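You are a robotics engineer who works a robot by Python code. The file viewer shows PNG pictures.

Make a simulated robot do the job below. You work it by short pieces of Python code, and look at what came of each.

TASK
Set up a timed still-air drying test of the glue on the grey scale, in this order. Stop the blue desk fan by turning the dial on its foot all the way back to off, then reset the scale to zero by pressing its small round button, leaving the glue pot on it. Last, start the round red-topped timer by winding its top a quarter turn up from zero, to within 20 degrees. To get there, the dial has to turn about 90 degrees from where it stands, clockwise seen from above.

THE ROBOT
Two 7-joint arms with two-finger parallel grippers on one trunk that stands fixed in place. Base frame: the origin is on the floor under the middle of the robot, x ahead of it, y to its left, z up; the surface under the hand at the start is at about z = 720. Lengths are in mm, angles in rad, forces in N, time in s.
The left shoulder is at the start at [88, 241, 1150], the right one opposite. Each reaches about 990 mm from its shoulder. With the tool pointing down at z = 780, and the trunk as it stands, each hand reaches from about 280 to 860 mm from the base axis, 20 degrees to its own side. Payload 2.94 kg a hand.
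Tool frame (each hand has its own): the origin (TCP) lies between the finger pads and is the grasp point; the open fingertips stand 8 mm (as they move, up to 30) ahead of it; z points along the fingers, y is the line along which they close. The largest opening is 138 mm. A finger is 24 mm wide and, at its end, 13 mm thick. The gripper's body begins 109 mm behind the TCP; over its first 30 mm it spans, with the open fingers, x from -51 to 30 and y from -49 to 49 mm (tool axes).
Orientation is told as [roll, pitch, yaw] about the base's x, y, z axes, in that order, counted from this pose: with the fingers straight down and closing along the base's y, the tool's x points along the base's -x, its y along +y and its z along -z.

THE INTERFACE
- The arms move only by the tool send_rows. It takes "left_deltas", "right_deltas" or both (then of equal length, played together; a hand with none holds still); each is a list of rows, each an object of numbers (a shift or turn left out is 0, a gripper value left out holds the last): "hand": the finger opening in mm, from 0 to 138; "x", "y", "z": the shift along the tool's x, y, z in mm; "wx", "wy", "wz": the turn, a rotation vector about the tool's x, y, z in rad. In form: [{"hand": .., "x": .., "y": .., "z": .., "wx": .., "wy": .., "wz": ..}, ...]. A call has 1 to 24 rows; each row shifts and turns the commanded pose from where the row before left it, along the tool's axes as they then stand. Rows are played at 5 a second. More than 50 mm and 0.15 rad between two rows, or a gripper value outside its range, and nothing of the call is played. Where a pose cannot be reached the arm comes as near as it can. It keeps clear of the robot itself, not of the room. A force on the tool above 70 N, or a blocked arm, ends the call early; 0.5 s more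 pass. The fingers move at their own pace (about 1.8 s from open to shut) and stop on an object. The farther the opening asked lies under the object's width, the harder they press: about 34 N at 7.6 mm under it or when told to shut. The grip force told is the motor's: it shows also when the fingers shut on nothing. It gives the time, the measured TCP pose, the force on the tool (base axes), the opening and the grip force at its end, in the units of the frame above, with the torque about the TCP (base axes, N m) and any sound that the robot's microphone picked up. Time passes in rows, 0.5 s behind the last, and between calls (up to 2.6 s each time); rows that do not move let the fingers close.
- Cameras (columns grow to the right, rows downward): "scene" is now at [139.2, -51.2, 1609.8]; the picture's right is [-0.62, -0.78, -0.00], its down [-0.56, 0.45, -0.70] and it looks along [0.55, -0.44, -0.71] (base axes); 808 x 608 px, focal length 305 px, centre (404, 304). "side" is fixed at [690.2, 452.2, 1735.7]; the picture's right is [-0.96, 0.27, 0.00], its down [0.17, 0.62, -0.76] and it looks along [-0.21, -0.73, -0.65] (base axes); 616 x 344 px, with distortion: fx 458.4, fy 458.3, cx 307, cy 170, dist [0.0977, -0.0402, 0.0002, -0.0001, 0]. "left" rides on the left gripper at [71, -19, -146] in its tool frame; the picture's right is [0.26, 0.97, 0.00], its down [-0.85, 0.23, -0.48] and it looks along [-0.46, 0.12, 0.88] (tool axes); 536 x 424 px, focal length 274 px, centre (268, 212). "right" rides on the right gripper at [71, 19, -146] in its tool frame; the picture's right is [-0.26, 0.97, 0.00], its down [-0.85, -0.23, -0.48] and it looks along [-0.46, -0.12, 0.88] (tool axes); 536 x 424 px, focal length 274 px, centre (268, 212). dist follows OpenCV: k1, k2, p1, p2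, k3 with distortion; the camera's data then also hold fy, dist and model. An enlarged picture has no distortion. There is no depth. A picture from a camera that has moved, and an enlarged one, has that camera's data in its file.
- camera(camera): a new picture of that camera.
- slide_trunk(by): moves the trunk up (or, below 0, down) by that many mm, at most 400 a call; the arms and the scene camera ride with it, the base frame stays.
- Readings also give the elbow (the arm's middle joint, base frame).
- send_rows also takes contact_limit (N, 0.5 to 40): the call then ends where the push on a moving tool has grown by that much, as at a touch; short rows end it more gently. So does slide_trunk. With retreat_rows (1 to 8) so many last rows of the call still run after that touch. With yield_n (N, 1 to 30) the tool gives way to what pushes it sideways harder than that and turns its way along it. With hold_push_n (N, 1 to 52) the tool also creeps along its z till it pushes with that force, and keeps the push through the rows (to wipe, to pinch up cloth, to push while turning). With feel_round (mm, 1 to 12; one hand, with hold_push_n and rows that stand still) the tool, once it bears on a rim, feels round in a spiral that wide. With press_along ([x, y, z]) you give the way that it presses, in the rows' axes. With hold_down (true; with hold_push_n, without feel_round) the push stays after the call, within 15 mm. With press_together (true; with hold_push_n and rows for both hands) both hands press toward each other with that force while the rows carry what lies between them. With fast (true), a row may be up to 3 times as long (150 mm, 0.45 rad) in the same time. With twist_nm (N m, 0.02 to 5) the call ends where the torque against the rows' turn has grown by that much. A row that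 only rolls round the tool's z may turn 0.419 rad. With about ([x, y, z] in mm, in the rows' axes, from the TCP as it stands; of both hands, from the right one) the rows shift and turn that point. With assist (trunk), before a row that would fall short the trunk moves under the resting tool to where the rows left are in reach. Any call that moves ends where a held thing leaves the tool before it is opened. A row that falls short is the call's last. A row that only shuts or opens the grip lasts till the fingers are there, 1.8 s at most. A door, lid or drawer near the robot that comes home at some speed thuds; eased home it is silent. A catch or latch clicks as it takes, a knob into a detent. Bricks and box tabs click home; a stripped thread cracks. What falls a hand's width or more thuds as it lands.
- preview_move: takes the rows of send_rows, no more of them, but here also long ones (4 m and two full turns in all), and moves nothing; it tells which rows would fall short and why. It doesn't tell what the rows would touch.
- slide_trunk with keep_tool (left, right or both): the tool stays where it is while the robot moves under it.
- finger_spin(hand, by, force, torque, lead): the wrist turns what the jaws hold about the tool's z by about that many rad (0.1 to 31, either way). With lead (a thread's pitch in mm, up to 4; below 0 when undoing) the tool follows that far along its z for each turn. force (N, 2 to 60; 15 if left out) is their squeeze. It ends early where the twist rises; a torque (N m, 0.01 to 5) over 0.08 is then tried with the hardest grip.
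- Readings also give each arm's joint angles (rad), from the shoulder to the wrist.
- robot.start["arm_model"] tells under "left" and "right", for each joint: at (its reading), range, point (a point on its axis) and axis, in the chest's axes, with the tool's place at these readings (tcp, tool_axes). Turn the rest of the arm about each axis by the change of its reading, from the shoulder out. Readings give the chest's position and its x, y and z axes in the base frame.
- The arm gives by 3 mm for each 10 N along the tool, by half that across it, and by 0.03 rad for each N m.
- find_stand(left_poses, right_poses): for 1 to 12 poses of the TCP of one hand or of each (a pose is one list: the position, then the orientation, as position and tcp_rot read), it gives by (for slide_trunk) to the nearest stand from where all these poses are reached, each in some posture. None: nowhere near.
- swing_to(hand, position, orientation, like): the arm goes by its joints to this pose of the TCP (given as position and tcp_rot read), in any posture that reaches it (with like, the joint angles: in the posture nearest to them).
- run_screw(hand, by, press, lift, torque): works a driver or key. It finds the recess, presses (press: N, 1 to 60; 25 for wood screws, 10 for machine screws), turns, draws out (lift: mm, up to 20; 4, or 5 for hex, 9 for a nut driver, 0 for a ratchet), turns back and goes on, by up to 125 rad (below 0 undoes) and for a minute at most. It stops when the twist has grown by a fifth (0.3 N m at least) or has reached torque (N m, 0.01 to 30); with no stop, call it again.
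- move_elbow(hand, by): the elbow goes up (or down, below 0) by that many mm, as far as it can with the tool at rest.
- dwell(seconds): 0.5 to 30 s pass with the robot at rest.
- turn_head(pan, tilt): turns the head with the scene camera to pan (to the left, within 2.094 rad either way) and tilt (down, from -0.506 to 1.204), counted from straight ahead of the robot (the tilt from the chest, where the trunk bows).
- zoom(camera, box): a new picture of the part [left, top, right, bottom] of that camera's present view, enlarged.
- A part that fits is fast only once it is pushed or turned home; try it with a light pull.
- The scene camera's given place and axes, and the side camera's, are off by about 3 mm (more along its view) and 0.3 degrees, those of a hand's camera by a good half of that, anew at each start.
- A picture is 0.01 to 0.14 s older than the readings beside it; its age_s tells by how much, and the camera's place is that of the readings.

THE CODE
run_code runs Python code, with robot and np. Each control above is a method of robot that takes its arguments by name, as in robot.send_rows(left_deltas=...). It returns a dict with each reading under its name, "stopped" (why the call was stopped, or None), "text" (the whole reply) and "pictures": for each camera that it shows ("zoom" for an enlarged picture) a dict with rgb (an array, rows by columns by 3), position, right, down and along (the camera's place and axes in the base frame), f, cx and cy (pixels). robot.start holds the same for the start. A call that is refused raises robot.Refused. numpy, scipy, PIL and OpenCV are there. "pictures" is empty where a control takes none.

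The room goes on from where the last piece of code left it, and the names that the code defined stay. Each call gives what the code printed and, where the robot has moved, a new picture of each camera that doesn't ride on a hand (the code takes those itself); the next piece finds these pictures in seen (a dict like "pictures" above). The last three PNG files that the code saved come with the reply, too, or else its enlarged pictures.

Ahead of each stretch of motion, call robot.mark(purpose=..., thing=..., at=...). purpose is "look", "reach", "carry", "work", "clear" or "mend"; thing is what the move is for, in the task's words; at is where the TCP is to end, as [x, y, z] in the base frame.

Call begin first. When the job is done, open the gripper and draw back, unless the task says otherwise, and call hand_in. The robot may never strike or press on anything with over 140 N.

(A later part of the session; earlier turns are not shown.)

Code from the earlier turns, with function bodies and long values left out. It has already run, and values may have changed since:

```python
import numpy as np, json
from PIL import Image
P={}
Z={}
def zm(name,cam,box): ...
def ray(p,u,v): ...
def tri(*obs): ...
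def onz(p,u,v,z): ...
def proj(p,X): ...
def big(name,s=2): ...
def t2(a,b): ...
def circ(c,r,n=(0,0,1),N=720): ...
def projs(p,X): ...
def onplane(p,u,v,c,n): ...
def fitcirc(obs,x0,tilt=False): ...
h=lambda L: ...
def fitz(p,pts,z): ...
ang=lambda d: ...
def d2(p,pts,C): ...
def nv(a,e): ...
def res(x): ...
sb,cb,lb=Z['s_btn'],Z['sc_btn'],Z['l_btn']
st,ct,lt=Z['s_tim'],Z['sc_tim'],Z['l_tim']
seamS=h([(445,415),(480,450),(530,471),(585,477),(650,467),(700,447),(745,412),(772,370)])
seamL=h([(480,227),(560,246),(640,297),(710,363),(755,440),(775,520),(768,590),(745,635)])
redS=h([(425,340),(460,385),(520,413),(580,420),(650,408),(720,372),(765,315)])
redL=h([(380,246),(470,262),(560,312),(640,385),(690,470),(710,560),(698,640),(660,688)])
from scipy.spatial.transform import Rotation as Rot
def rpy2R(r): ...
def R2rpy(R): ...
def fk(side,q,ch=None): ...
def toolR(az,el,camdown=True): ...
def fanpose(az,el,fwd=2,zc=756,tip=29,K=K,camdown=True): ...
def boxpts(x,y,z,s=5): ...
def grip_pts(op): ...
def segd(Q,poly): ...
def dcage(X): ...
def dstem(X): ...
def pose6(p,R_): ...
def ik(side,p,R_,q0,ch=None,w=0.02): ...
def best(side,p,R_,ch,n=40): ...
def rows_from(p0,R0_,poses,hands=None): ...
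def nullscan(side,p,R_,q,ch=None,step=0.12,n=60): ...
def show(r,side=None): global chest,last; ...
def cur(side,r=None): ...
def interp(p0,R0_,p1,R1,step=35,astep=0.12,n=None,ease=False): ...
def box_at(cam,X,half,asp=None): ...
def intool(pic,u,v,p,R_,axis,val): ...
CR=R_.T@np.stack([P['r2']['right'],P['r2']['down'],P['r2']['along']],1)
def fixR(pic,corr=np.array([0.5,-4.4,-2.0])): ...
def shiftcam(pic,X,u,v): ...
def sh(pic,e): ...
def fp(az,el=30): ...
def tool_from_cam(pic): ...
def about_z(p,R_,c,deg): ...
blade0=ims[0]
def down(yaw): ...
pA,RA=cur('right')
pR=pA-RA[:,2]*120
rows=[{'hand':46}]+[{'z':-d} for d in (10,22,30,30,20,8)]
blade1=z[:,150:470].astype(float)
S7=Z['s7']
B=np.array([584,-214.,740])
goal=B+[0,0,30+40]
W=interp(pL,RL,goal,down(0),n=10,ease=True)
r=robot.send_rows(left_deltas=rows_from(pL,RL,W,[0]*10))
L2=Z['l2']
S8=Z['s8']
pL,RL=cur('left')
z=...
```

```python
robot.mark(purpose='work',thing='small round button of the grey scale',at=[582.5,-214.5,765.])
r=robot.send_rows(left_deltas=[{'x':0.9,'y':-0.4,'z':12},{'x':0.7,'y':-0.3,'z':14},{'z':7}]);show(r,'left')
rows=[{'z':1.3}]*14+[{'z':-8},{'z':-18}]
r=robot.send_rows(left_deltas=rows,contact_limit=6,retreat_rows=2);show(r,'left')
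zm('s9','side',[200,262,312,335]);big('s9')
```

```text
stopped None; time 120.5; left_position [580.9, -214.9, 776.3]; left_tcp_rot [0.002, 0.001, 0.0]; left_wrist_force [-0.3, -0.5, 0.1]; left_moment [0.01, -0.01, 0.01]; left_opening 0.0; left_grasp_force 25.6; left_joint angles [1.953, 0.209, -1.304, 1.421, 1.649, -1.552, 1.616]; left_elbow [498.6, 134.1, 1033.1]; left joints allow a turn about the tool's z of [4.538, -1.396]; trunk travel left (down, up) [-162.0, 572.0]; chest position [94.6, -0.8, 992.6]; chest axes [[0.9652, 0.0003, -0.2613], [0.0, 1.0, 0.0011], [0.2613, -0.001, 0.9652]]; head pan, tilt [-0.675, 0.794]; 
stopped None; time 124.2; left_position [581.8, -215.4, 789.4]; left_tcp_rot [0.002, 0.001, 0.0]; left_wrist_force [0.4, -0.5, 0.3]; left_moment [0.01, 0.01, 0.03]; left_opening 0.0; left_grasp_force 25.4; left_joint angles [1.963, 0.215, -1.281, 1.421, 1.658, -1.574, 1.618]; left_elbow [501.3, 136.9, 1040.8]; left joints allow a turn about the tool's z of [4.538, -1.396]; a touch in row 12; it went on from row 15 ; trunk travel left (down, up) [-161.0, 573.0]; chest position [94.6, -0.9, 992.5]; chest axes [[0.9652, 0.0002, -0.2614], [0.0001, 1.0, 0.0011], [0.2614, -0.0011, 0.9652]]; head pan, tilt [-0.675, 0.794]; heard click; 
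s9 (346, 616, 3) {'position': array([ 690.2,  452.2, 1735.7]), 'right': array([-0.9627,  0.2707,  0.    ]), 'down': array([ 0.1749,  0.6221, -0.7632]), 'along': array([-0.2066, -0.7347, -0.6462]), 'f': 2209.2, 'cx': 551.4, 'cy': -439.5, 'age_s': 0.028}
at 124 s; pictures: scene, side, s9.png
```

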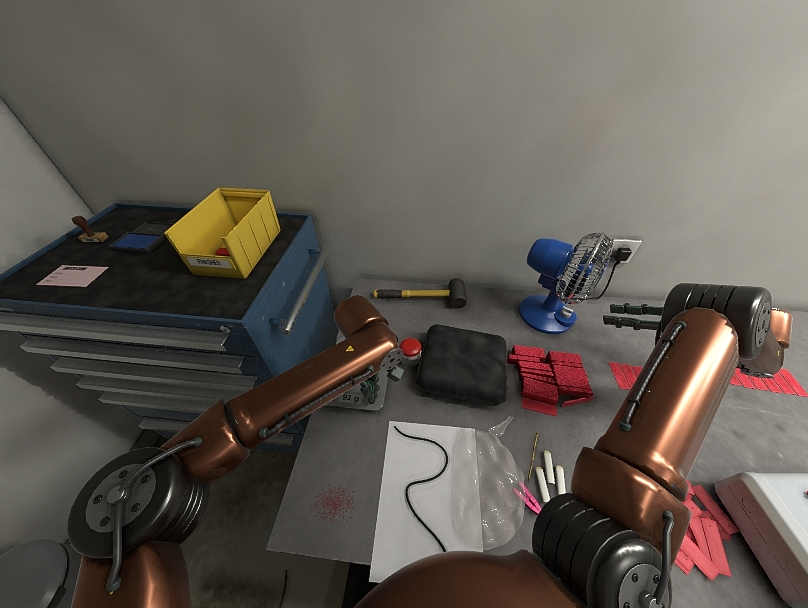

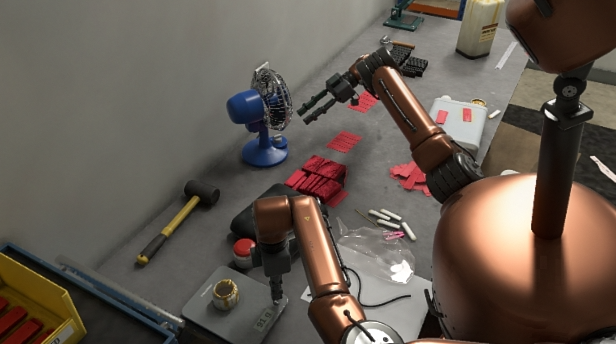

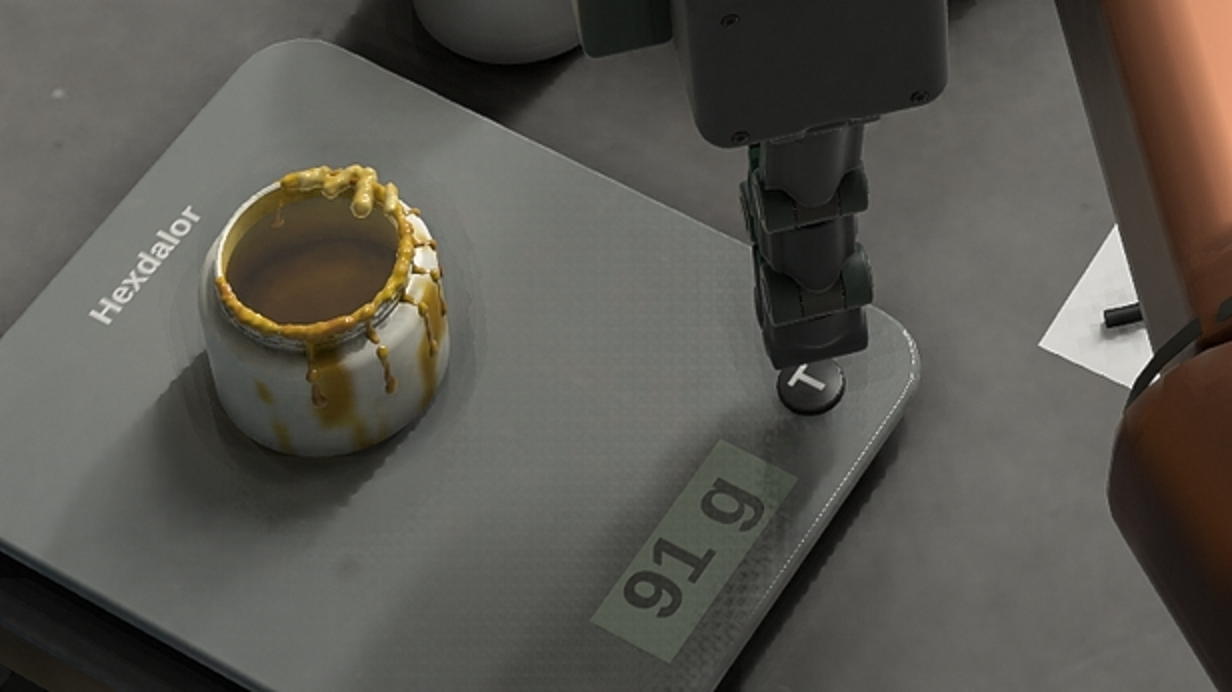

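```python
r=robot.dwell(seconds=1.5);print(r['time'],r.get('heard'))
zm('s9','side',[200,262,312,335]);big('s9')
```

```text
125.7 None
s9 (346, 616, 3) {'position': array([ 690.2,  452.2, 1735.7]), 'right': array([-0.9627,  0.2707,  0.    ]), 'down': array([ 0.1749,  0.6221, -0.7632]), 'along': array([-0.2066, -0.7347, -0.6462]), 'f': 2209.2, 'cx': 551.4, 'cy': -439.5, 'age_s': 0.029}
at 126 s; pictures: scene, side, s9.png
```

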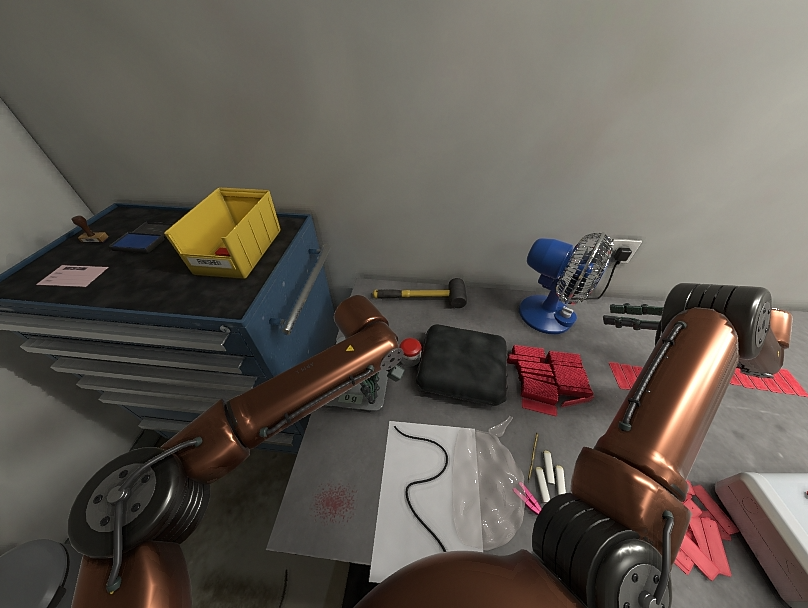

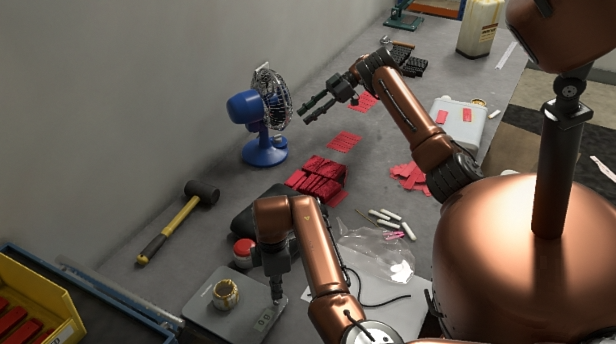

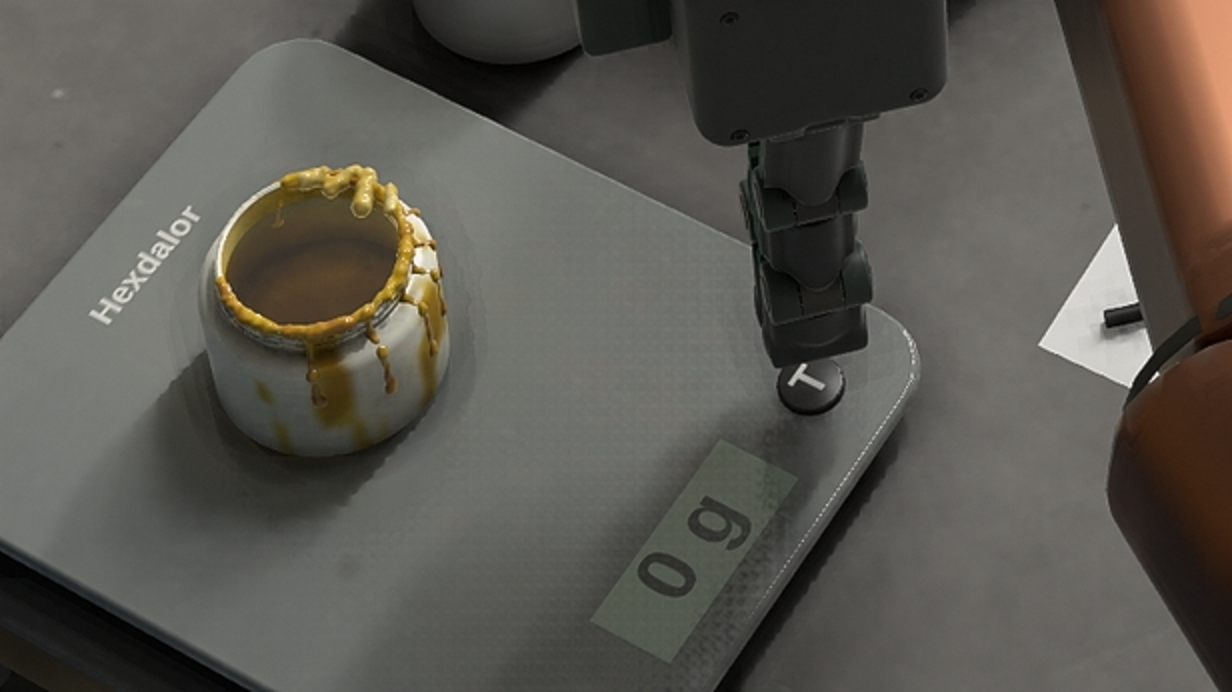

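```python
P['l3']=robot.camera(camera='left')['pictures']['left'];Image.fromarray(P['l3']['rgb']).resize((1072,848),Image.BICUBIC).save('l3.png')
zm('l3t','left',[0,60,130,230]);big('l3t')
zm('r7c','right',[420,40,536,150]);big('r7c')
pL,RL=cur('left');pA,RA=cur('right')
for g in ([500,130,880],[520,110,860],[480,160,860]):
    q,e,a,pts=ik('left',np.array(g,float),down(0),last['left_joint angles']);print(g,q.round(2),e.round(1),pts[3].round())
    print(robot.preview_move(left_deltas=rows_from(pL,RL,[(pL+[-10,30,50],down(0)),(np.array(g,float),down(0))]))['text'])
```

```text
l3t (424, 536, 3) {'position': array([ 510.3, -234. ,  935.7]), 'right': array([-2.619e-01,  9.651e-01,  6.000e-04]), 'down': array([0.849 , 0.23  , 0.4757]), 'along': array([ 0.4589,  0.1252, -0.8796]), 'f': 682.9, 'cx': 668.4, 'cy': 379.1, 'age_s': 0.045}
r7c (424, 536, 3) {'position': array([ 155.4, -872.6,  855.4]), 'right': array([-0.0071,  0.9732,  0.2297]), 'down': array([ 0.048 , -0.2291,  0.9722]), 'along': array([ 0.9989,  0.018 , -0.0451]), 'f': 1055.4, 'cx': -497.0, 'cy': 663.0, 'age_s': 0.048}
[500, 130, 880] [ 1.88  1.2  -1.08  2.34  1.97 -1.63  1.6 ] 0.0 [ 414.  477. 1105.]
every row is in reach
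[520, 110, 860] [ 1.85  1.12 -1.12  2.29  1.89 -1.62  1.6 ] 0.0 [ 435.  457. 1091.]
every row is in reach
[480, 160, 860] [ 1.85  1.31 -1.11  2.44  1.96 -1.57  1.57] 0.0 [ 387.  506. 1105.]
every row is in reach
at 126 s; pictures: scene, side, l3.png, l3t.png, r7c.png
```

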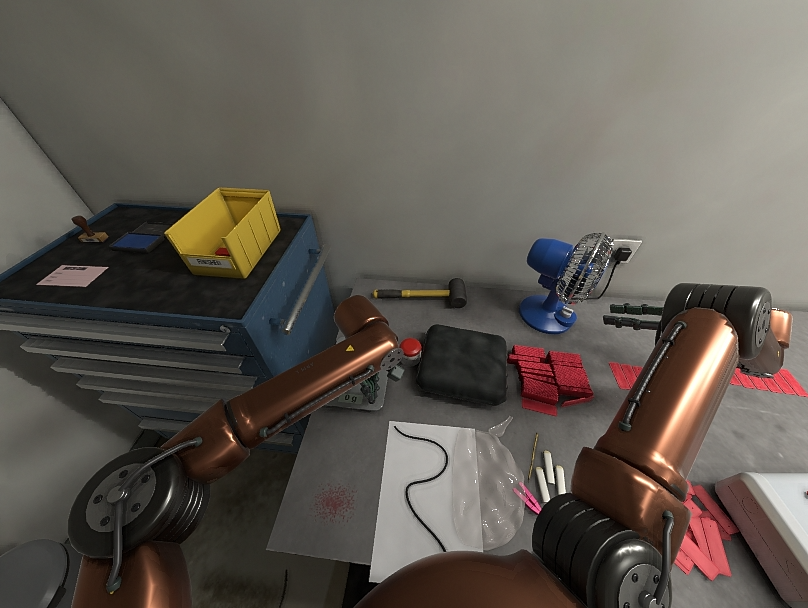

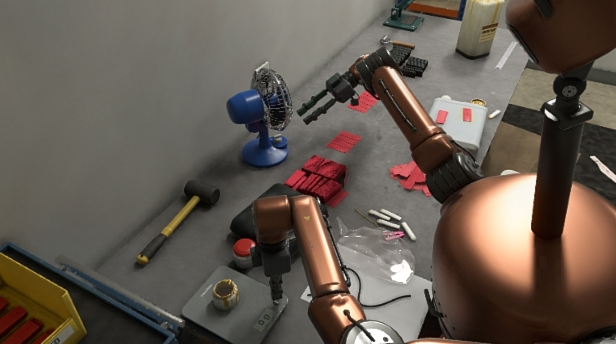

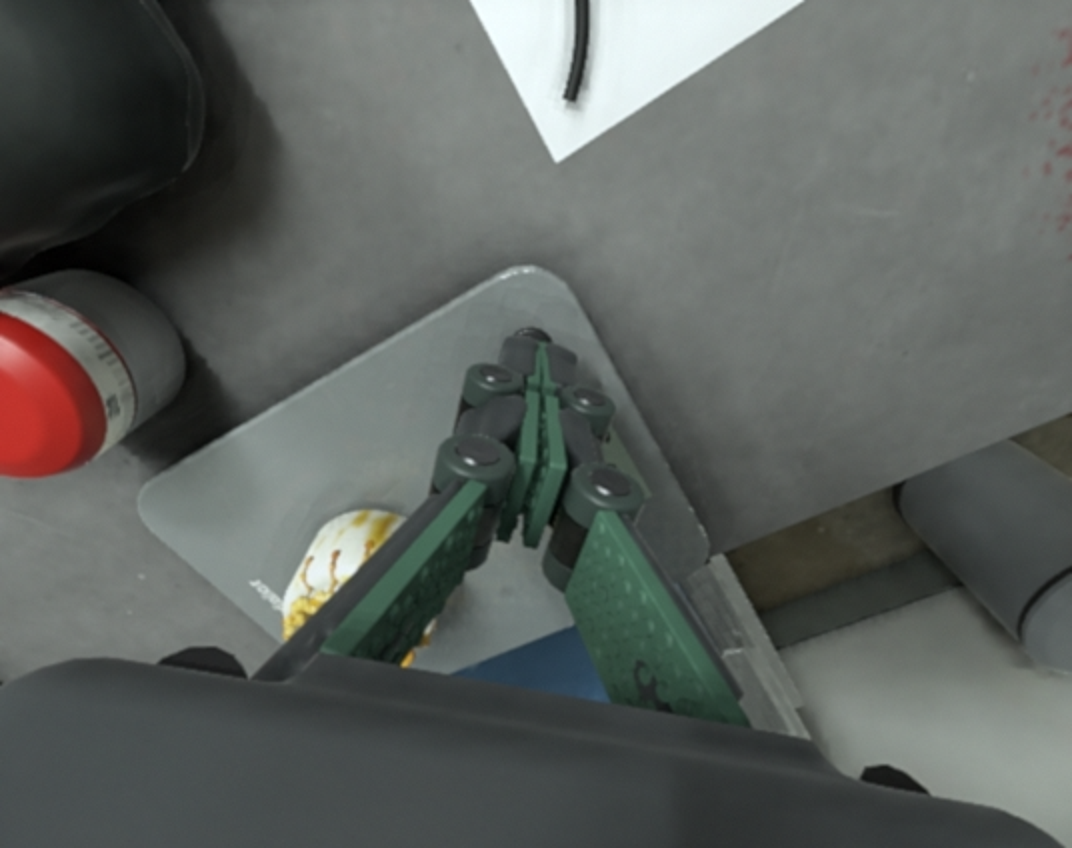

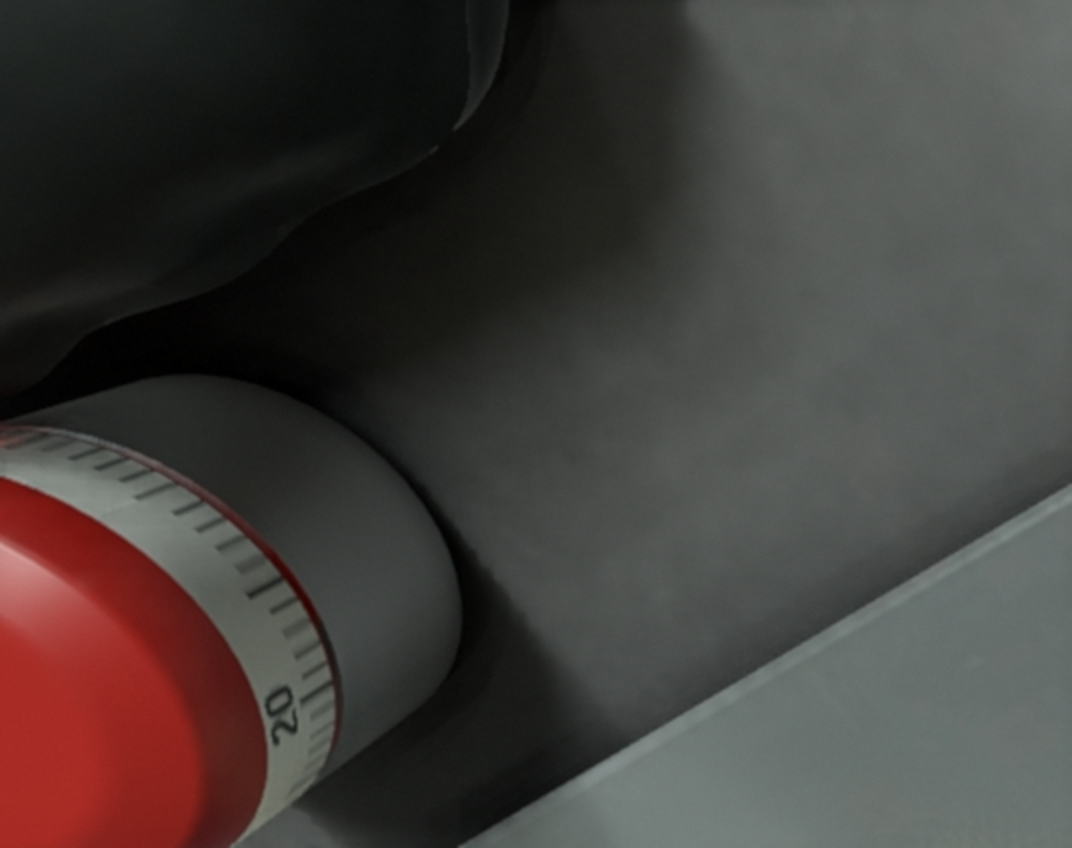

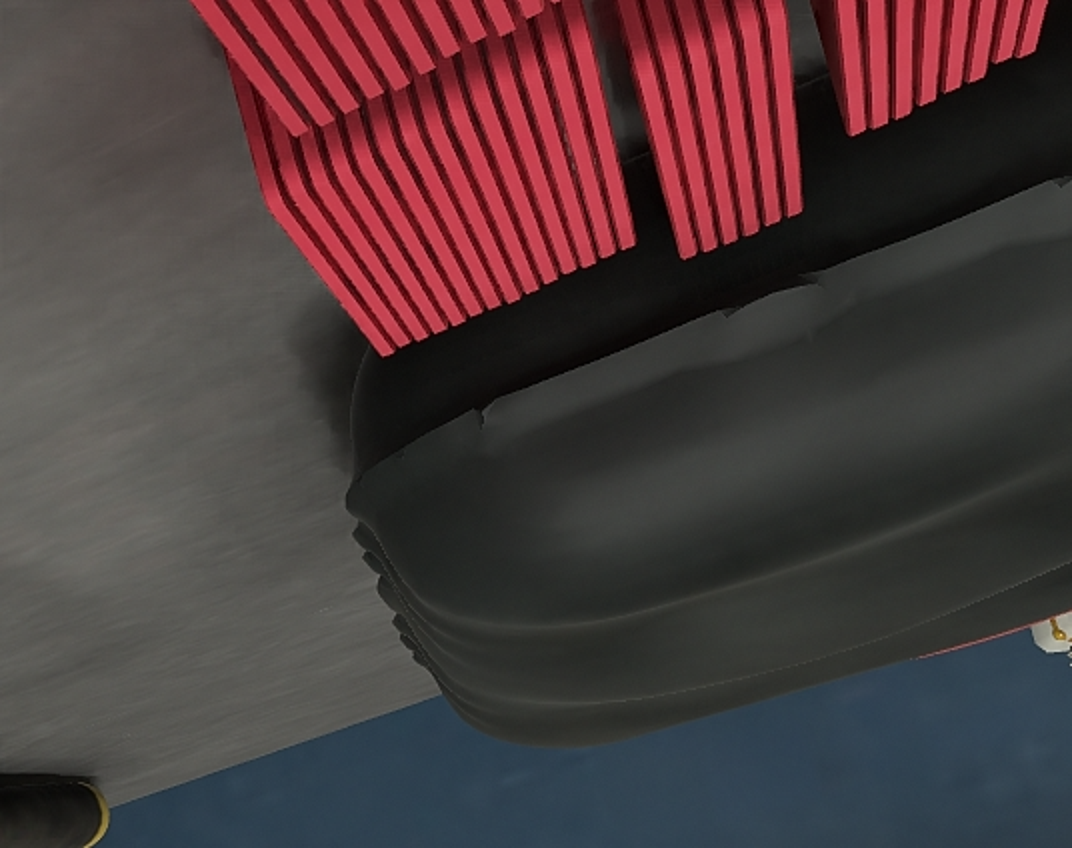

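```python
T0=np.array([633.5,-380.5])
for z in (745,752,760):
    print('z',z)
    for nm,pic,pts in [('side',st,h([(410,30),(530,138),(780,283),(850,315),(1000,410),(1130,490)])),('left',lt,h([(0,400),(120,335),(220,310),(430,195),(500,170),(560,122),(700,65)])),('l3',Z['l3t'],h([(0,410),(90,330),(240,278),(310,215),(430,155)])),('scene',Z['sc_case'],[(375,130),(358,190),(340,260),(330,320),(313,375),(303,430)])]:
        o=[]
        for u,v in pts:
            d=onz(pic,u,v,z)[:2]-T0;o.append((ang(d),round(float(np.linalg.norm(d))),round(float(d@[-0.714,-0.70]))))
        print('  ',nm,o)
L3=Z['l3t']
seam3=h([(30,426),(120,450),(210,500),(280,570),(325,650),(340,720),(325,775)]);red3=h([(0,478),(90,518),(170,580),(235,660),(266,750),(258,815)])
print(fitcirc([(L3,seam3),(st,seamS),(lt,seamL)],[633,-380,752,31]),fitcirc([(L3,red3),(st,redS),(lt,redL)],[633,-380,766,31]))
print('20 at',ang(tri((st,645/2,465/2),(L3,331/2,690/2))[0][:2]-T0))
```

```text
z 745
   side [(-77.0, 89, 46), (-86.9, 54, 36), (-167.2, 36, 30), (176.6, 45, 31), (155.0, 74, 26), (147.2, 101, 22)]
   left [(-79.8, 75, 42), (-90.2, 57, 40), (-99.4, 45, 36), (-152.9, 34, 33), (-170.0, 37, 30), (178.0, 45, 31), (161.0, 60, 27)]
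   l3 [(-143.7, 35, 35), (-170.9, 44, 36), (166.4, 57, 30), (160.8, 70, 31), (153.8, 87, 29)]
   scene [(-73.9, 88, 42), (-85.9, 57, 37), (-125.3, 33, 32), (-174.3, 39, 31), (161.2, 58, 26), (152.0, 81, 24)]
z 752
   side [(-75.8, 83, 42), (-86.2, 48, 31), (-176.6, 34, 26), (169.1, 46, 26), (150.8, 75, 21), (144.4, 103, 18)]
   left [(-81.4, 70, 41), (-93.3, 52, 39), (-104.3, 40, 35), (-161.2, 35, 31), (-176.9, 39, 29), (173.0, 47, 29), (158.2, 64, 26)]
   l3 [(-155.3, 35, 33), (-178.4, 46, 34), (162.5, 61, 29), (158.1, 74, 30), (152.0, 90, 27)]
   scene [(-75.8, 83, 42), (-89.7, 53, 37), (-134.0, 32, 32), (-179.1, 42, 31), (159.5, 62, 26), (151.3, 85, 25)]
z 760
   side [(-74.1, 75, 36), (-84.8, 41, 26), (171.8, 34, 20), (160.8, 46, 21), (146.3, 78, 16), (141.2, 106, 13)]
   left [(-83.7, 63, 39), (-97.4, 47, 37), (-111.1, 36, 33), (-170.1, 36, 30), (176.1, 41, 27), (168.0, 51, 28), (155.4, 67, 24)]
   l3 [(-168.1, 36, 31), (174.0, 50, 32), (158.6, 66, 27), (155.2, 78, 28), (150.1, 94, 25)]
   scene [(-78.2, 78, 42), (-94.8, 49, 37), (-144.0, 33, 33), (176.3, 46, 31), (157.9, 66, 26), (150.6, 89, 25)]
(array([ 633.14, -379.65,  755.31,   31.9 ]), np.float64(2.22)) (array([ 632.91, -378.39,  772.76,   32.03]), np.float64(2.12))
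20 at 96.0
at 126 s; pictures: none, as the robot has not moved
```

```python
from scipy.interpolate import CubicSpline
def path(pts,n,ease=True):
    pts=np.array(pts,float);s=np.r_[0,np.cumsum(np.linalg.norm(np.diff(pts,axis=0),axis=1))];cs=CubicSpline(s,pts,bc_type='natural')
    u=np.linspace(0,s[-1],400);Q=cs(u);L=np.r_[0,np.cumsum(np.linalg.norm(np.diff(Q,axis=0),axis=1))]
    ts=np.arange(1,n+1)/n
    if ease:ts=0.55*ts+0.45*(1-np.cos(np.pi*ts))/2
    return [cs(np.interp(t*L[-1],L,u)) for t in ts],ts
pL,RL=cur('left');g=np.array([505,100,880.])
robot.mark(purpose='clear',thing='small round button of the grey scale',at=g.tolist())
Q,ts=path([pL,pL+[-12,50,45],g],10)
r=robot.send_rows(left_deltas=rows_from(pL,RL,[(x,RL) for x in Q],[0,138]+[138]*8));show(r,'left')
# plan for the right hand
pA,RA=cur('right');YAW=84
def timerpose(z,yaw=YAW,off=7,T=T0):
    R_=down(yaw);return np.array([*T,z])-R_[:,0]*off,R_
pG,RG=timerpose(850);print(pG,RG[:,0])
Q,ts=path([pA,[335,-740,880],[440,-560,890],[590,-410,875],pG],20)
a=Rot.from_matrix(RA.T@RG).as_rotvec();Wr=[(x,RA@Rot.from_rotvec(a*min(1,t/0.85)).as_matrix()) for x,t in zip(Q,ts)]
q=np.array(last['right_joint angles'])
for p_,R_ in Wr:
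    G={k:v@R_.T+p_ for k,v in grip_pts(72).items()};q,e,aa,pts=ik('right',p_,R_,q)
    print(p_.round(),min(round(dcage(v)) for v in G.values()),min(round(v[:,2].min()) for v in G.values()),pts[3].round(),pts[5].round())
rw=rows_from(pA,RA,Wr);print(max(np.linalg.norm([x['x'],x['y'],x['z']]) for x in rw),max(np.linalg.norm([x['wx'],x['wy'],x['wz']]) for x in rw))
print(robot.preview_move(right_deltas=rows_from(pA,RA,Wr+[timerpose(797),timerpose(797,YAW-45),timerpose(797,YAW-95)]))['text'])
```

```text
stopped None; time 129.0; left_position [505.6, 100.6, 881.1]; left_tcp_rot [0.0, -0.001, -0.002]; left_wrist_force [-0.2, 0.3, 0.3]; left_moment [-0.01, -0.05, 0.03]; left_opening 137.4; left_grasp_force 0.1; left_joint angles [1.834, 1.094, -1.031, 2.304, 1.936, -1.672, 1.66]; left_elbow [442.6, 450.2, 1089.8]; left joints allow a turn about the tool's z of [4.712, -1.396]; trunk travel left (down, up) [-161.0, 573.0]; chest position [93.8, -1.0, 992.3]; chest axes [[0.9653, 0.0002, -0.261], [-0.0001, 1.0, 0.0005], [0.261, -0.0005, 0.9653]]; head pan, tilt [-0.675, 0.794]; 
[ 634.23169924 -373.53834673  850.        ] [-0.10452846 -0.9945219   0.        ]
[ 317. -851.  852.] 62 825 [ 213. -583. 1143.] [ 102. -887.  988.]
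[ 319. -830.  858.] 52 829 [ 233. -572. 1157.] [ 110. -872. 1002.]
[ 322. -805.  865.] 40 834 [ 256. -558. 1172.] [ 121. -854. 1019.]
[ 326. -778.  872.] 28 839 [ 280. -540. 1187.] [ 136. -832. 1036.]
[ 333. -748.  879.] 21 843 [ 306. -517. 1201.] [ 154. -807. 1054.]
[ 343. -716.  884.] 16 846 [ 332. -489. 1215.] [ 178. -779. 1070.]
[ 357. -683.  887.] 25 848 [ 359. -455. 1226.] [ 208. -749. 1086.]
[ 375. -651.  889.] 39 848 [ 385. -416. 1234.] [ 242. -716. 1099.]
[ 396. -618.  889.] 58 849 [ 409. -372. 1237.] [ 281. -682. 1110.]
[ 419. -587.  890.] 86 849 [ 429. -324. 1235.] [ 322. -646. 1120.]
[ 443. -556.  890.] 100 850 [ 443. -274. 1229.] [ 365. -610. 1129.]
[ 468. -527.  891.] 114 852 [ 451. -226. 1219.] [ 408. -572. 1137.]
[ 494. -500.  892.] 145 855 [ 455. -182. 1206.] [ 451. -535. 1143.]
[ 519. -475.  891.] 179 856 [ 455. -145. 1192.] [ 492. -499. 1146.]
[ 543. -451.  889.] 213 856 [ 453. -115. 1176.] [ 530. -464. 1145.]
[ 566. -431.  884.] 242 853 [ 451.  -92. 1159.] [ 566. -431. 1141.]
[ 587. -412.  876.] 264 846 [ 450.  -81. 1150.] [ 587. -412. 1133.]
[ 605. -397.  867.] 282 837 [ 450.  -74. 1140.] [ 605. -397. 1124.]
[ 621. -384.  858.] 299 828 [ 451.  -69. 1132.] [ 621. -384. 1115.]
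[ 634. -374.  850.] 312 820 [ 451.  -65. 1125.] [ 634. -373. 1107.]
38.98682632289967 0.12090410086586878
every row is in reach
at 129 s; pictures: scene, side
```

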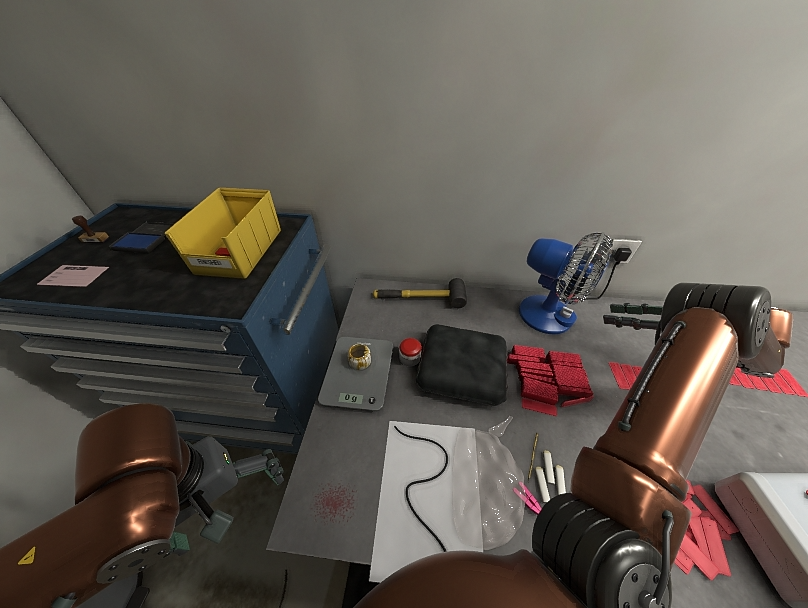

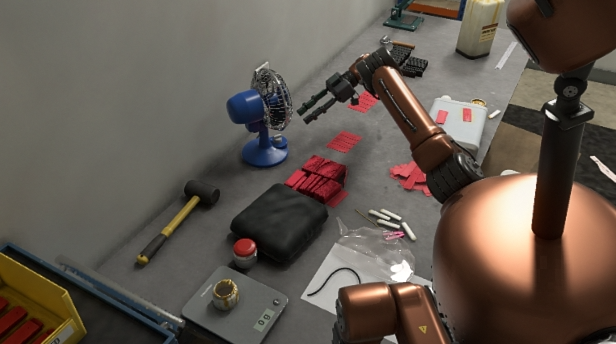

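```python
zm('s_t0','side',[222,230,270,275]);zm('sc_t0','scene',[388,328,432,372])
Q,ts=path([pA,[305,-735,875],[405,-545,890],[580,-405,876],pG],20)
Wr=[(x,RA@Rot.from_rotvec(a*min(1,t/0.88)).as_matrix()) for x,t in zip(Q,ts)]
cl=min(min(dcage(v@R_.T+p_) for v in grip_pts(72).values()) for p_,R_ in Wr);print('cage clearance',cl)
rw=rows_from(pA,RA,Wr,[46]*5+[72]*15)
pv=robot.preview_move(right_deltas=rw)['text'];print(pv)
if cl>35 and 'every row' in pv:
    robot.mark(purpose='reach',thing='red top of the round timer',at=[float(x) for x in timerpose(797)[0]])
    r=robot.send_rows(right_deltas=rw);show(r,'right')
    P['r8']=robot.camera(camera='right')['pictures']['right'];Image.fromarray(P['r8']['rgb']).resize((1072,848),Image.BICUBIC).save('r8.png')
    zm('r8t','right',box_at('right',[*T0,775],72));big('r8t')
    zm('s8t','side',[212,200,282,275]);big('s8t')
```

```text
s_t0 (346, 616, 3) {'position': array([ 690.2,  452.2, 1735.7]), 'right': array([-0.9627,  0.2707,  0.    ]), 'down': array([ 0.1749,  0.6221, -0.7632]), 'along': array([-0.2066, -0.7347, -0.6462]), 'f': 3549.8, 'cx': 777.9, 'cy': -462.3, 'age_s': 0.05}
sc_t0 (608, 808, 3) {'position': array([ 249.1,  -51.3, 1462. ]), 'right': array([-6.250e-01, -7.806e-01, -1.000e-04]), 'down': array([-0.5567,  0.4458, -0.7009]), 'along': array([ 0.5472, -0.438 , -0.7132]), 'f': 4214.6, 'cx': 321.1, 'cy': -331.6, 'age_s': 0.028}
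cage clearance 50.62731153699392
every row is in reach
stopped None; time 134.1; right_position [634.0, -372.3, 849.9]; right_tcp_rot [0.005, 0.002, 1.463]; right_wrist_force [0.1, 0.5, 0.8]; right_moment [0.01, 0.02, 0.0]; right_opening 71.5; right_grasp_force 0.0; right_joint angles [2.3, -0.08, 2.009, 1.913, 1.288, 1.491, 0.37]; right_elbow [453.0, -60.7, 1121.7]; right joints allow a turn about the tool's z of [2.618, -3.665]; trunk travel left (down, up) [-161.0, 573.0]; chest position [93.4, 1.0, 995.8]; chest axes [[0.9658, 0.0, -0.2592], [0.0, 1.0, 0.0], [0.2592, 0.0, 0.9658]]; head pan, tilt [-0.675, 0.794]; 
r8t (424, 536, 3) {'position': array([ 608.8, -440.4,  996.6]), 'right': array([-0.9316,  0.3636,  0.0029]), 'down': array([0.3214, 0.8194, 0.4745]), 'along': array([ 0.1702,  0.443 , -0.8803]), 'f': 806.2, 'cx': 276.8, 'cy': 385.7, 'age_s': 0.051}
s8t (346, 616, 3) {'position': array([ 690.2,  452.2, 1735.7]), 'right': array([-0.9627,  0.2707,  0.    ]), 'down': array([ 0.1749,  0.6221, -0.7632]), 'along': array([-0.2066, -0.7347, -0.6462]), 'f': 2130.7, 'cx': 585.5, 'cy': -139.0, 'age_s': 0.032}
at 134 s; pictures: scene, side, r8.png, r8t.png, s8t.png
```

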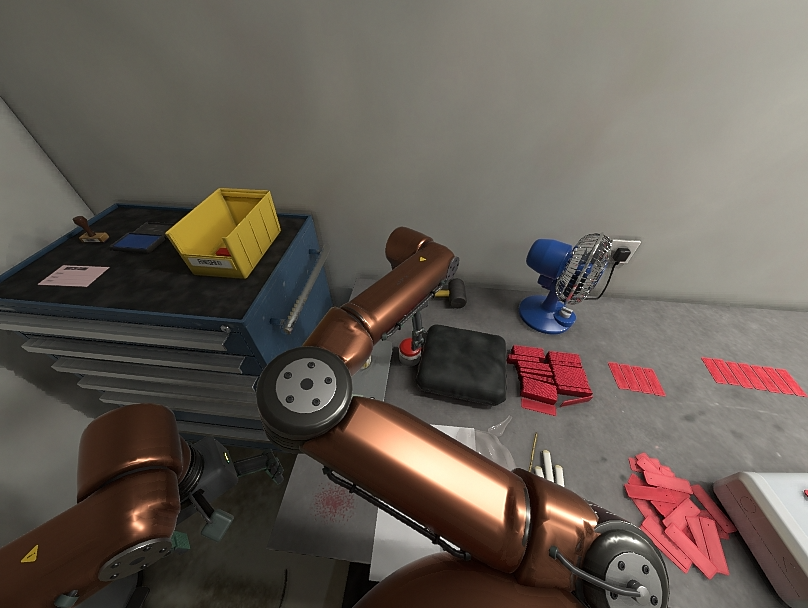

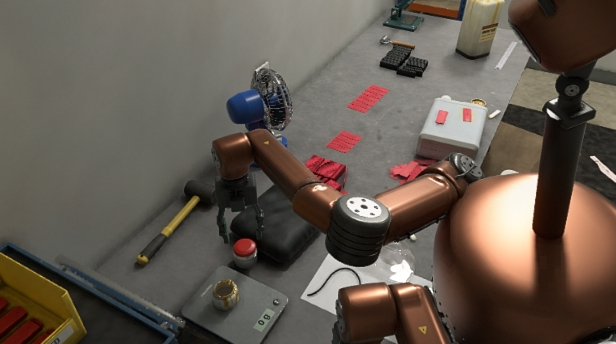

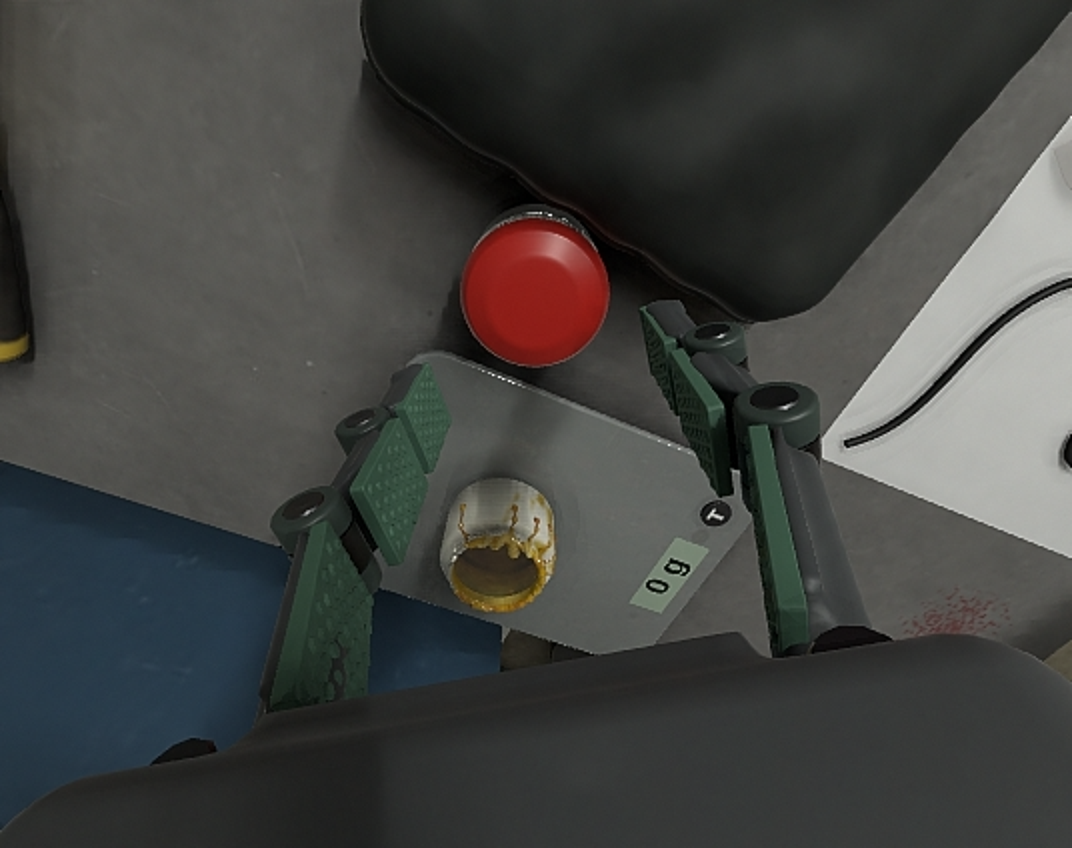

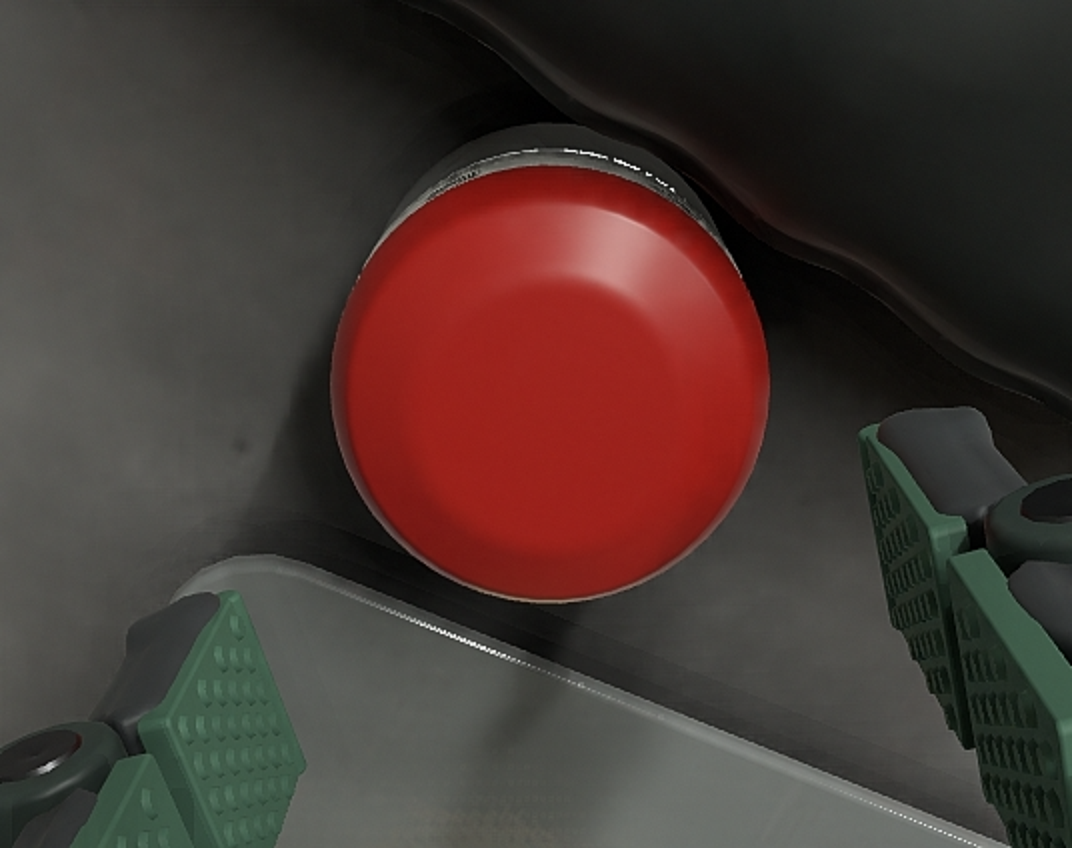

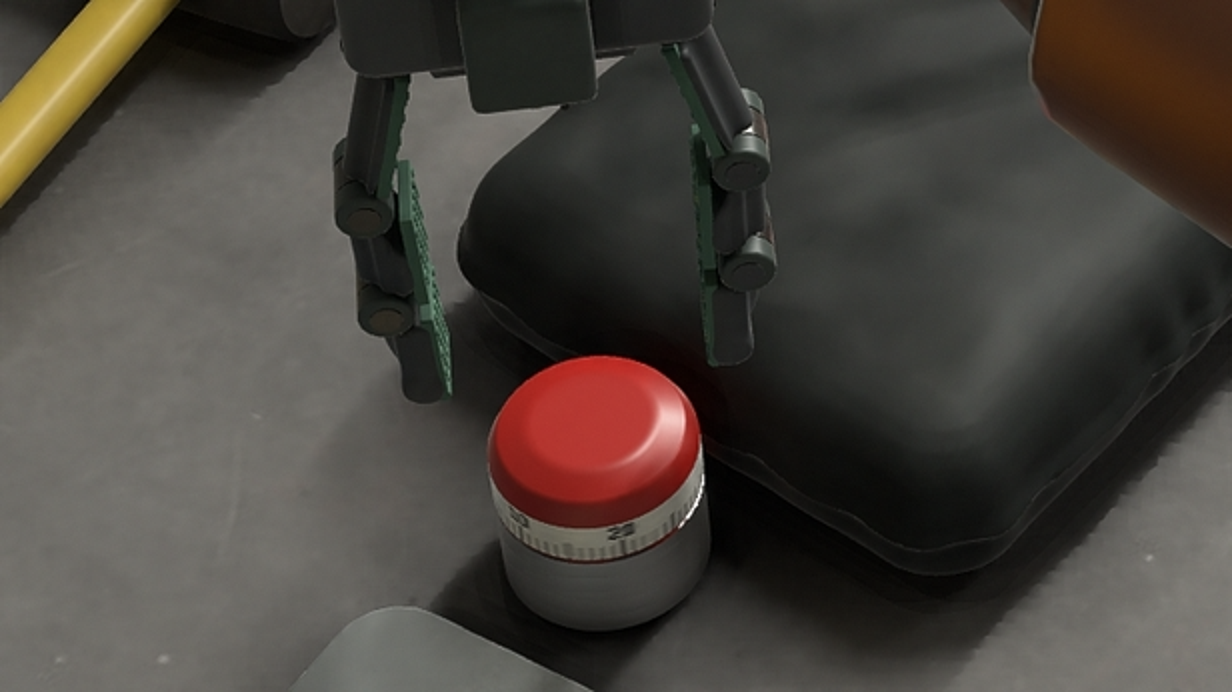

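```python
def toolcam(pic,pos=np.array([70.8,18.0,-146.6])):
    q=dict(pic);q['position']=pos;q['right'],q['down'],q['along']=CR.T;return q
T8=toolcam(Z['r8t']);I=np.eye(3);O=np.zeros(3)
print('tips',[intool(T8,u/2,v/2,O,I,0,12) for u,v in [(233,591),(860,431)]],intool(T8,305/2,768/2,O,I,0,-12))
pA,RA=cur('right')
sil=h([(331,385),(345,462),(385,533),(460,585),(550,602),(640,580),(720,520),(762,440),(770,375)])
redlow=h([(385,240),(420,205),(480,176),(550,166),(620,177),(690,215),(735,272)])
for zt in (72,74,76):print('sil',zt,fitz(T8,sil,zt))
for zt in (82,84,86):print('redlow',zt,fitz(T8,redlow,zt))
c=fitz(T8,redlow,84)[0]
edge=h([(440,15),(490,52),(530,88),(580,124),(640,148),(700,188),(770,245),(850,280),(920,335),(980,378),(1060,408)])
for u,v in edge:
    X=onplane(T8,u,v,np.array([0,0,99.]),np.array([0,0,1.]));d=RA@(X-[c[0],c[1],99]);print((X[:2]-c[:2]).round(1),ang(d),np.linalg.norm(d).round(1))
S8t=Z['s8t']
print('side tips',[intool(S8t,u/2,v/2,pA,RA,0,-12) for u,v in [(451,397),(711,364)]])
print('world centre',fitz(fixR(Z['r8t']),redlow,766),pA+RA@[c[0],c[1],84])
```

```text
tips [array([ 12. , -37.5,  29.4]), array([12. , 36.6, 28.5])] [-12.  -36.9  28.4]
sil 72 (array([13.1,  0.9, 30. ]), np.float64(0.24))
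sil 74 (array([12.5,  0.8, 30.3]), np.float64(0.24))
sil 76 (array([12. ,  0.6, 30.6]), np.float64(0.25))
redlow 82 (array([11.1,  0.3, 30.9]), np.float64(0.13))
redlow 84 (array([10.6,  0.2, 31.2]), np.float64(0.13))
redlow 86 (array([10.1,  0. , 31.4]), np.float64(0.13))
[50.9 -1.8] -94.2 50.9
[44.6  3.6] -100.7 44.7
[38.6  7.7] -107.4 39.4
[32.2 13.3] -118.6 34.8
[26.9 20.8] -133.9 33.9
[19.3 27.9] -151.5 33.9
[ 8.8 36. ] -172.4 37.1
[ 0.8 46.5] 174.8 46.5
[-10.   55.2] 163.6 56.1
[-18.9  63.1] 157.1 65.8
[-26.7  74.3] 154.0 79.0
side tips [array([-12. , -35.8,  32.5]), array([-12. ,  37.2,  32.7])]
world centre (array([ 636. , -382.8,   31.4]), np.float64(0.13)) [ 632.22510153 -382.93876905  765.92341798]
at 134 s; pictures: none, as the robot has not moved
```

```python
def world(tc,p,R_):
    q=dict(tc);q['position']=p+R_@tc['position']
    for k in('right','down','along'):q[k]=R_@tc[k]
    return q
W8=world(T8,pA,RA)
e1=shiftcam(S8t,pA+RA@[-12,-36.5,28.3],451/2,397/2);e2=shiftcam(S8t,pA+RA@[-12,36.5,28.3],711/2,364/2);print(e1,e2)
stc=sh(st,(e1+e2)/2)
print('red lower edge',fitcirc([(stc,redS),(W8,redlow)],[633,-383,766,31.5]))
cz=fitcirc([(stc,redS),(W8,redlow)],[633,-383,766,31.5])[0]
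print('tool',RA.T@(cz[:3]-pA))
# heights along the front of the timer
o,d=ray(stc,585/2,420/2);u=-d[:2]/np.linalg.norm(d[:2])
for nm,(uu,vv),rad in [('bottom',(610,591),30.8),('seam',(585,477),31.6),('red',(580,420),31.6),('chamfer',(580,378),30.3),('flat',(590,325),20)]:
    o,d=ray(stc,uu/2,vv/2);t=((cz[:2]+u*rad-o[:2])@u)/(d[:2]@u);print(nm,(o+d*t).round(1))
```

```text
[ 0.62776046 -2.11484721  1.86668347] [ 0.50190606 -2.26830271  1.94684951]
red lower edge (array([ 632.35, -382.74,  767.59,   31.5 ]), np.float64(0.15))
tool [10.39228073  0.10554785 82.3325061 ]
bottom [ 639.2 -352.3  720. ]
seam [ 640.8 -351.6  753.2]
red [ 640.3 -351.6  768.5]
chamfer [ 639.3 -352.8  778. ]
flat [ 635.7 -362.9  779.2]
at 134 s; pictures: none, as the robot has not moved
```

```python
robot.mark(purpose='reach',thing='red top of the round timer',at=[float(x) for x in pA+RA@[3.8,-0.8,53]])
rows=[{'x':1.9,'y':-0.4,'z':14},{'x':1.9,'y':-0.4,'z':16}]+[{'z':5}]*3+[{'z':4}]*2
r=robot.send_rows(right_deltas=rows,contact_limit=4);show(r,'right')
zm('r9t','right',box_at('right',[632.4,-382.7,772],80));big('r9t')
zm('s9t','side',[216,218,278,275]);big('s9t')
```

```text
stopped None; time 137.0; right_position [633.3, -376.5, 797.2]; right_tcp_rot [0.005, 0.0, 1.463]; right_wrist_force [1.4, 0.1, 0.3]; right_moment [-0.02, 0.0, -0.02]; right_opening 71.5; right_grasp_force 0.1; right_joint angles [2.224, -0.094, 2.061, 1.937, 1.386, 1.431, 0.339]; right_elbow [460.2, -65.4, 1098.3]; right joints allow a turn about the tool's z of [2.618, -3.491]; trunk travel left (down, up) [-161.0, 573.0]; chest position [93.4, 1.0, 995.8]; chest axes [[0.9658, 0.0, -0.2592], [0.0, 1.0, -0.0001], [0.2592, 0.0001, 0.9658]]; head pan, tilt [-0.675, 0.794]; 
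r9t (424, 536, 3) {'position': array([ 608.6, -443.6,  942.6]), 'right': array([-0.9318,  0.3628,  0.004 ]), 'down': array([0.3211, 0.8194, 0.4749]), 'along': array([ 0.169 ,  0.4437, -0.8801]), 'f': 725.6, 'cx': 273.3, 'cy': 307.4, 'age_s': 0.046}
s9t (346, 616, 3) {'position': array([ 690.2,  452.2, 1735.7]), 'right': array([-0.9627,  0.2707,  0.    ]), 'down': array([ 0.1749,  0.6221, -0.7632]), 'along': array([-0.2066, -0.7347, -0.6462]), 'f': 2804.6, 'cx': 673.1, 'cy': -292.5, 'age_s': 0.026}
at 137 s; pictures: scene, side, r9t.png, s9t.png
```

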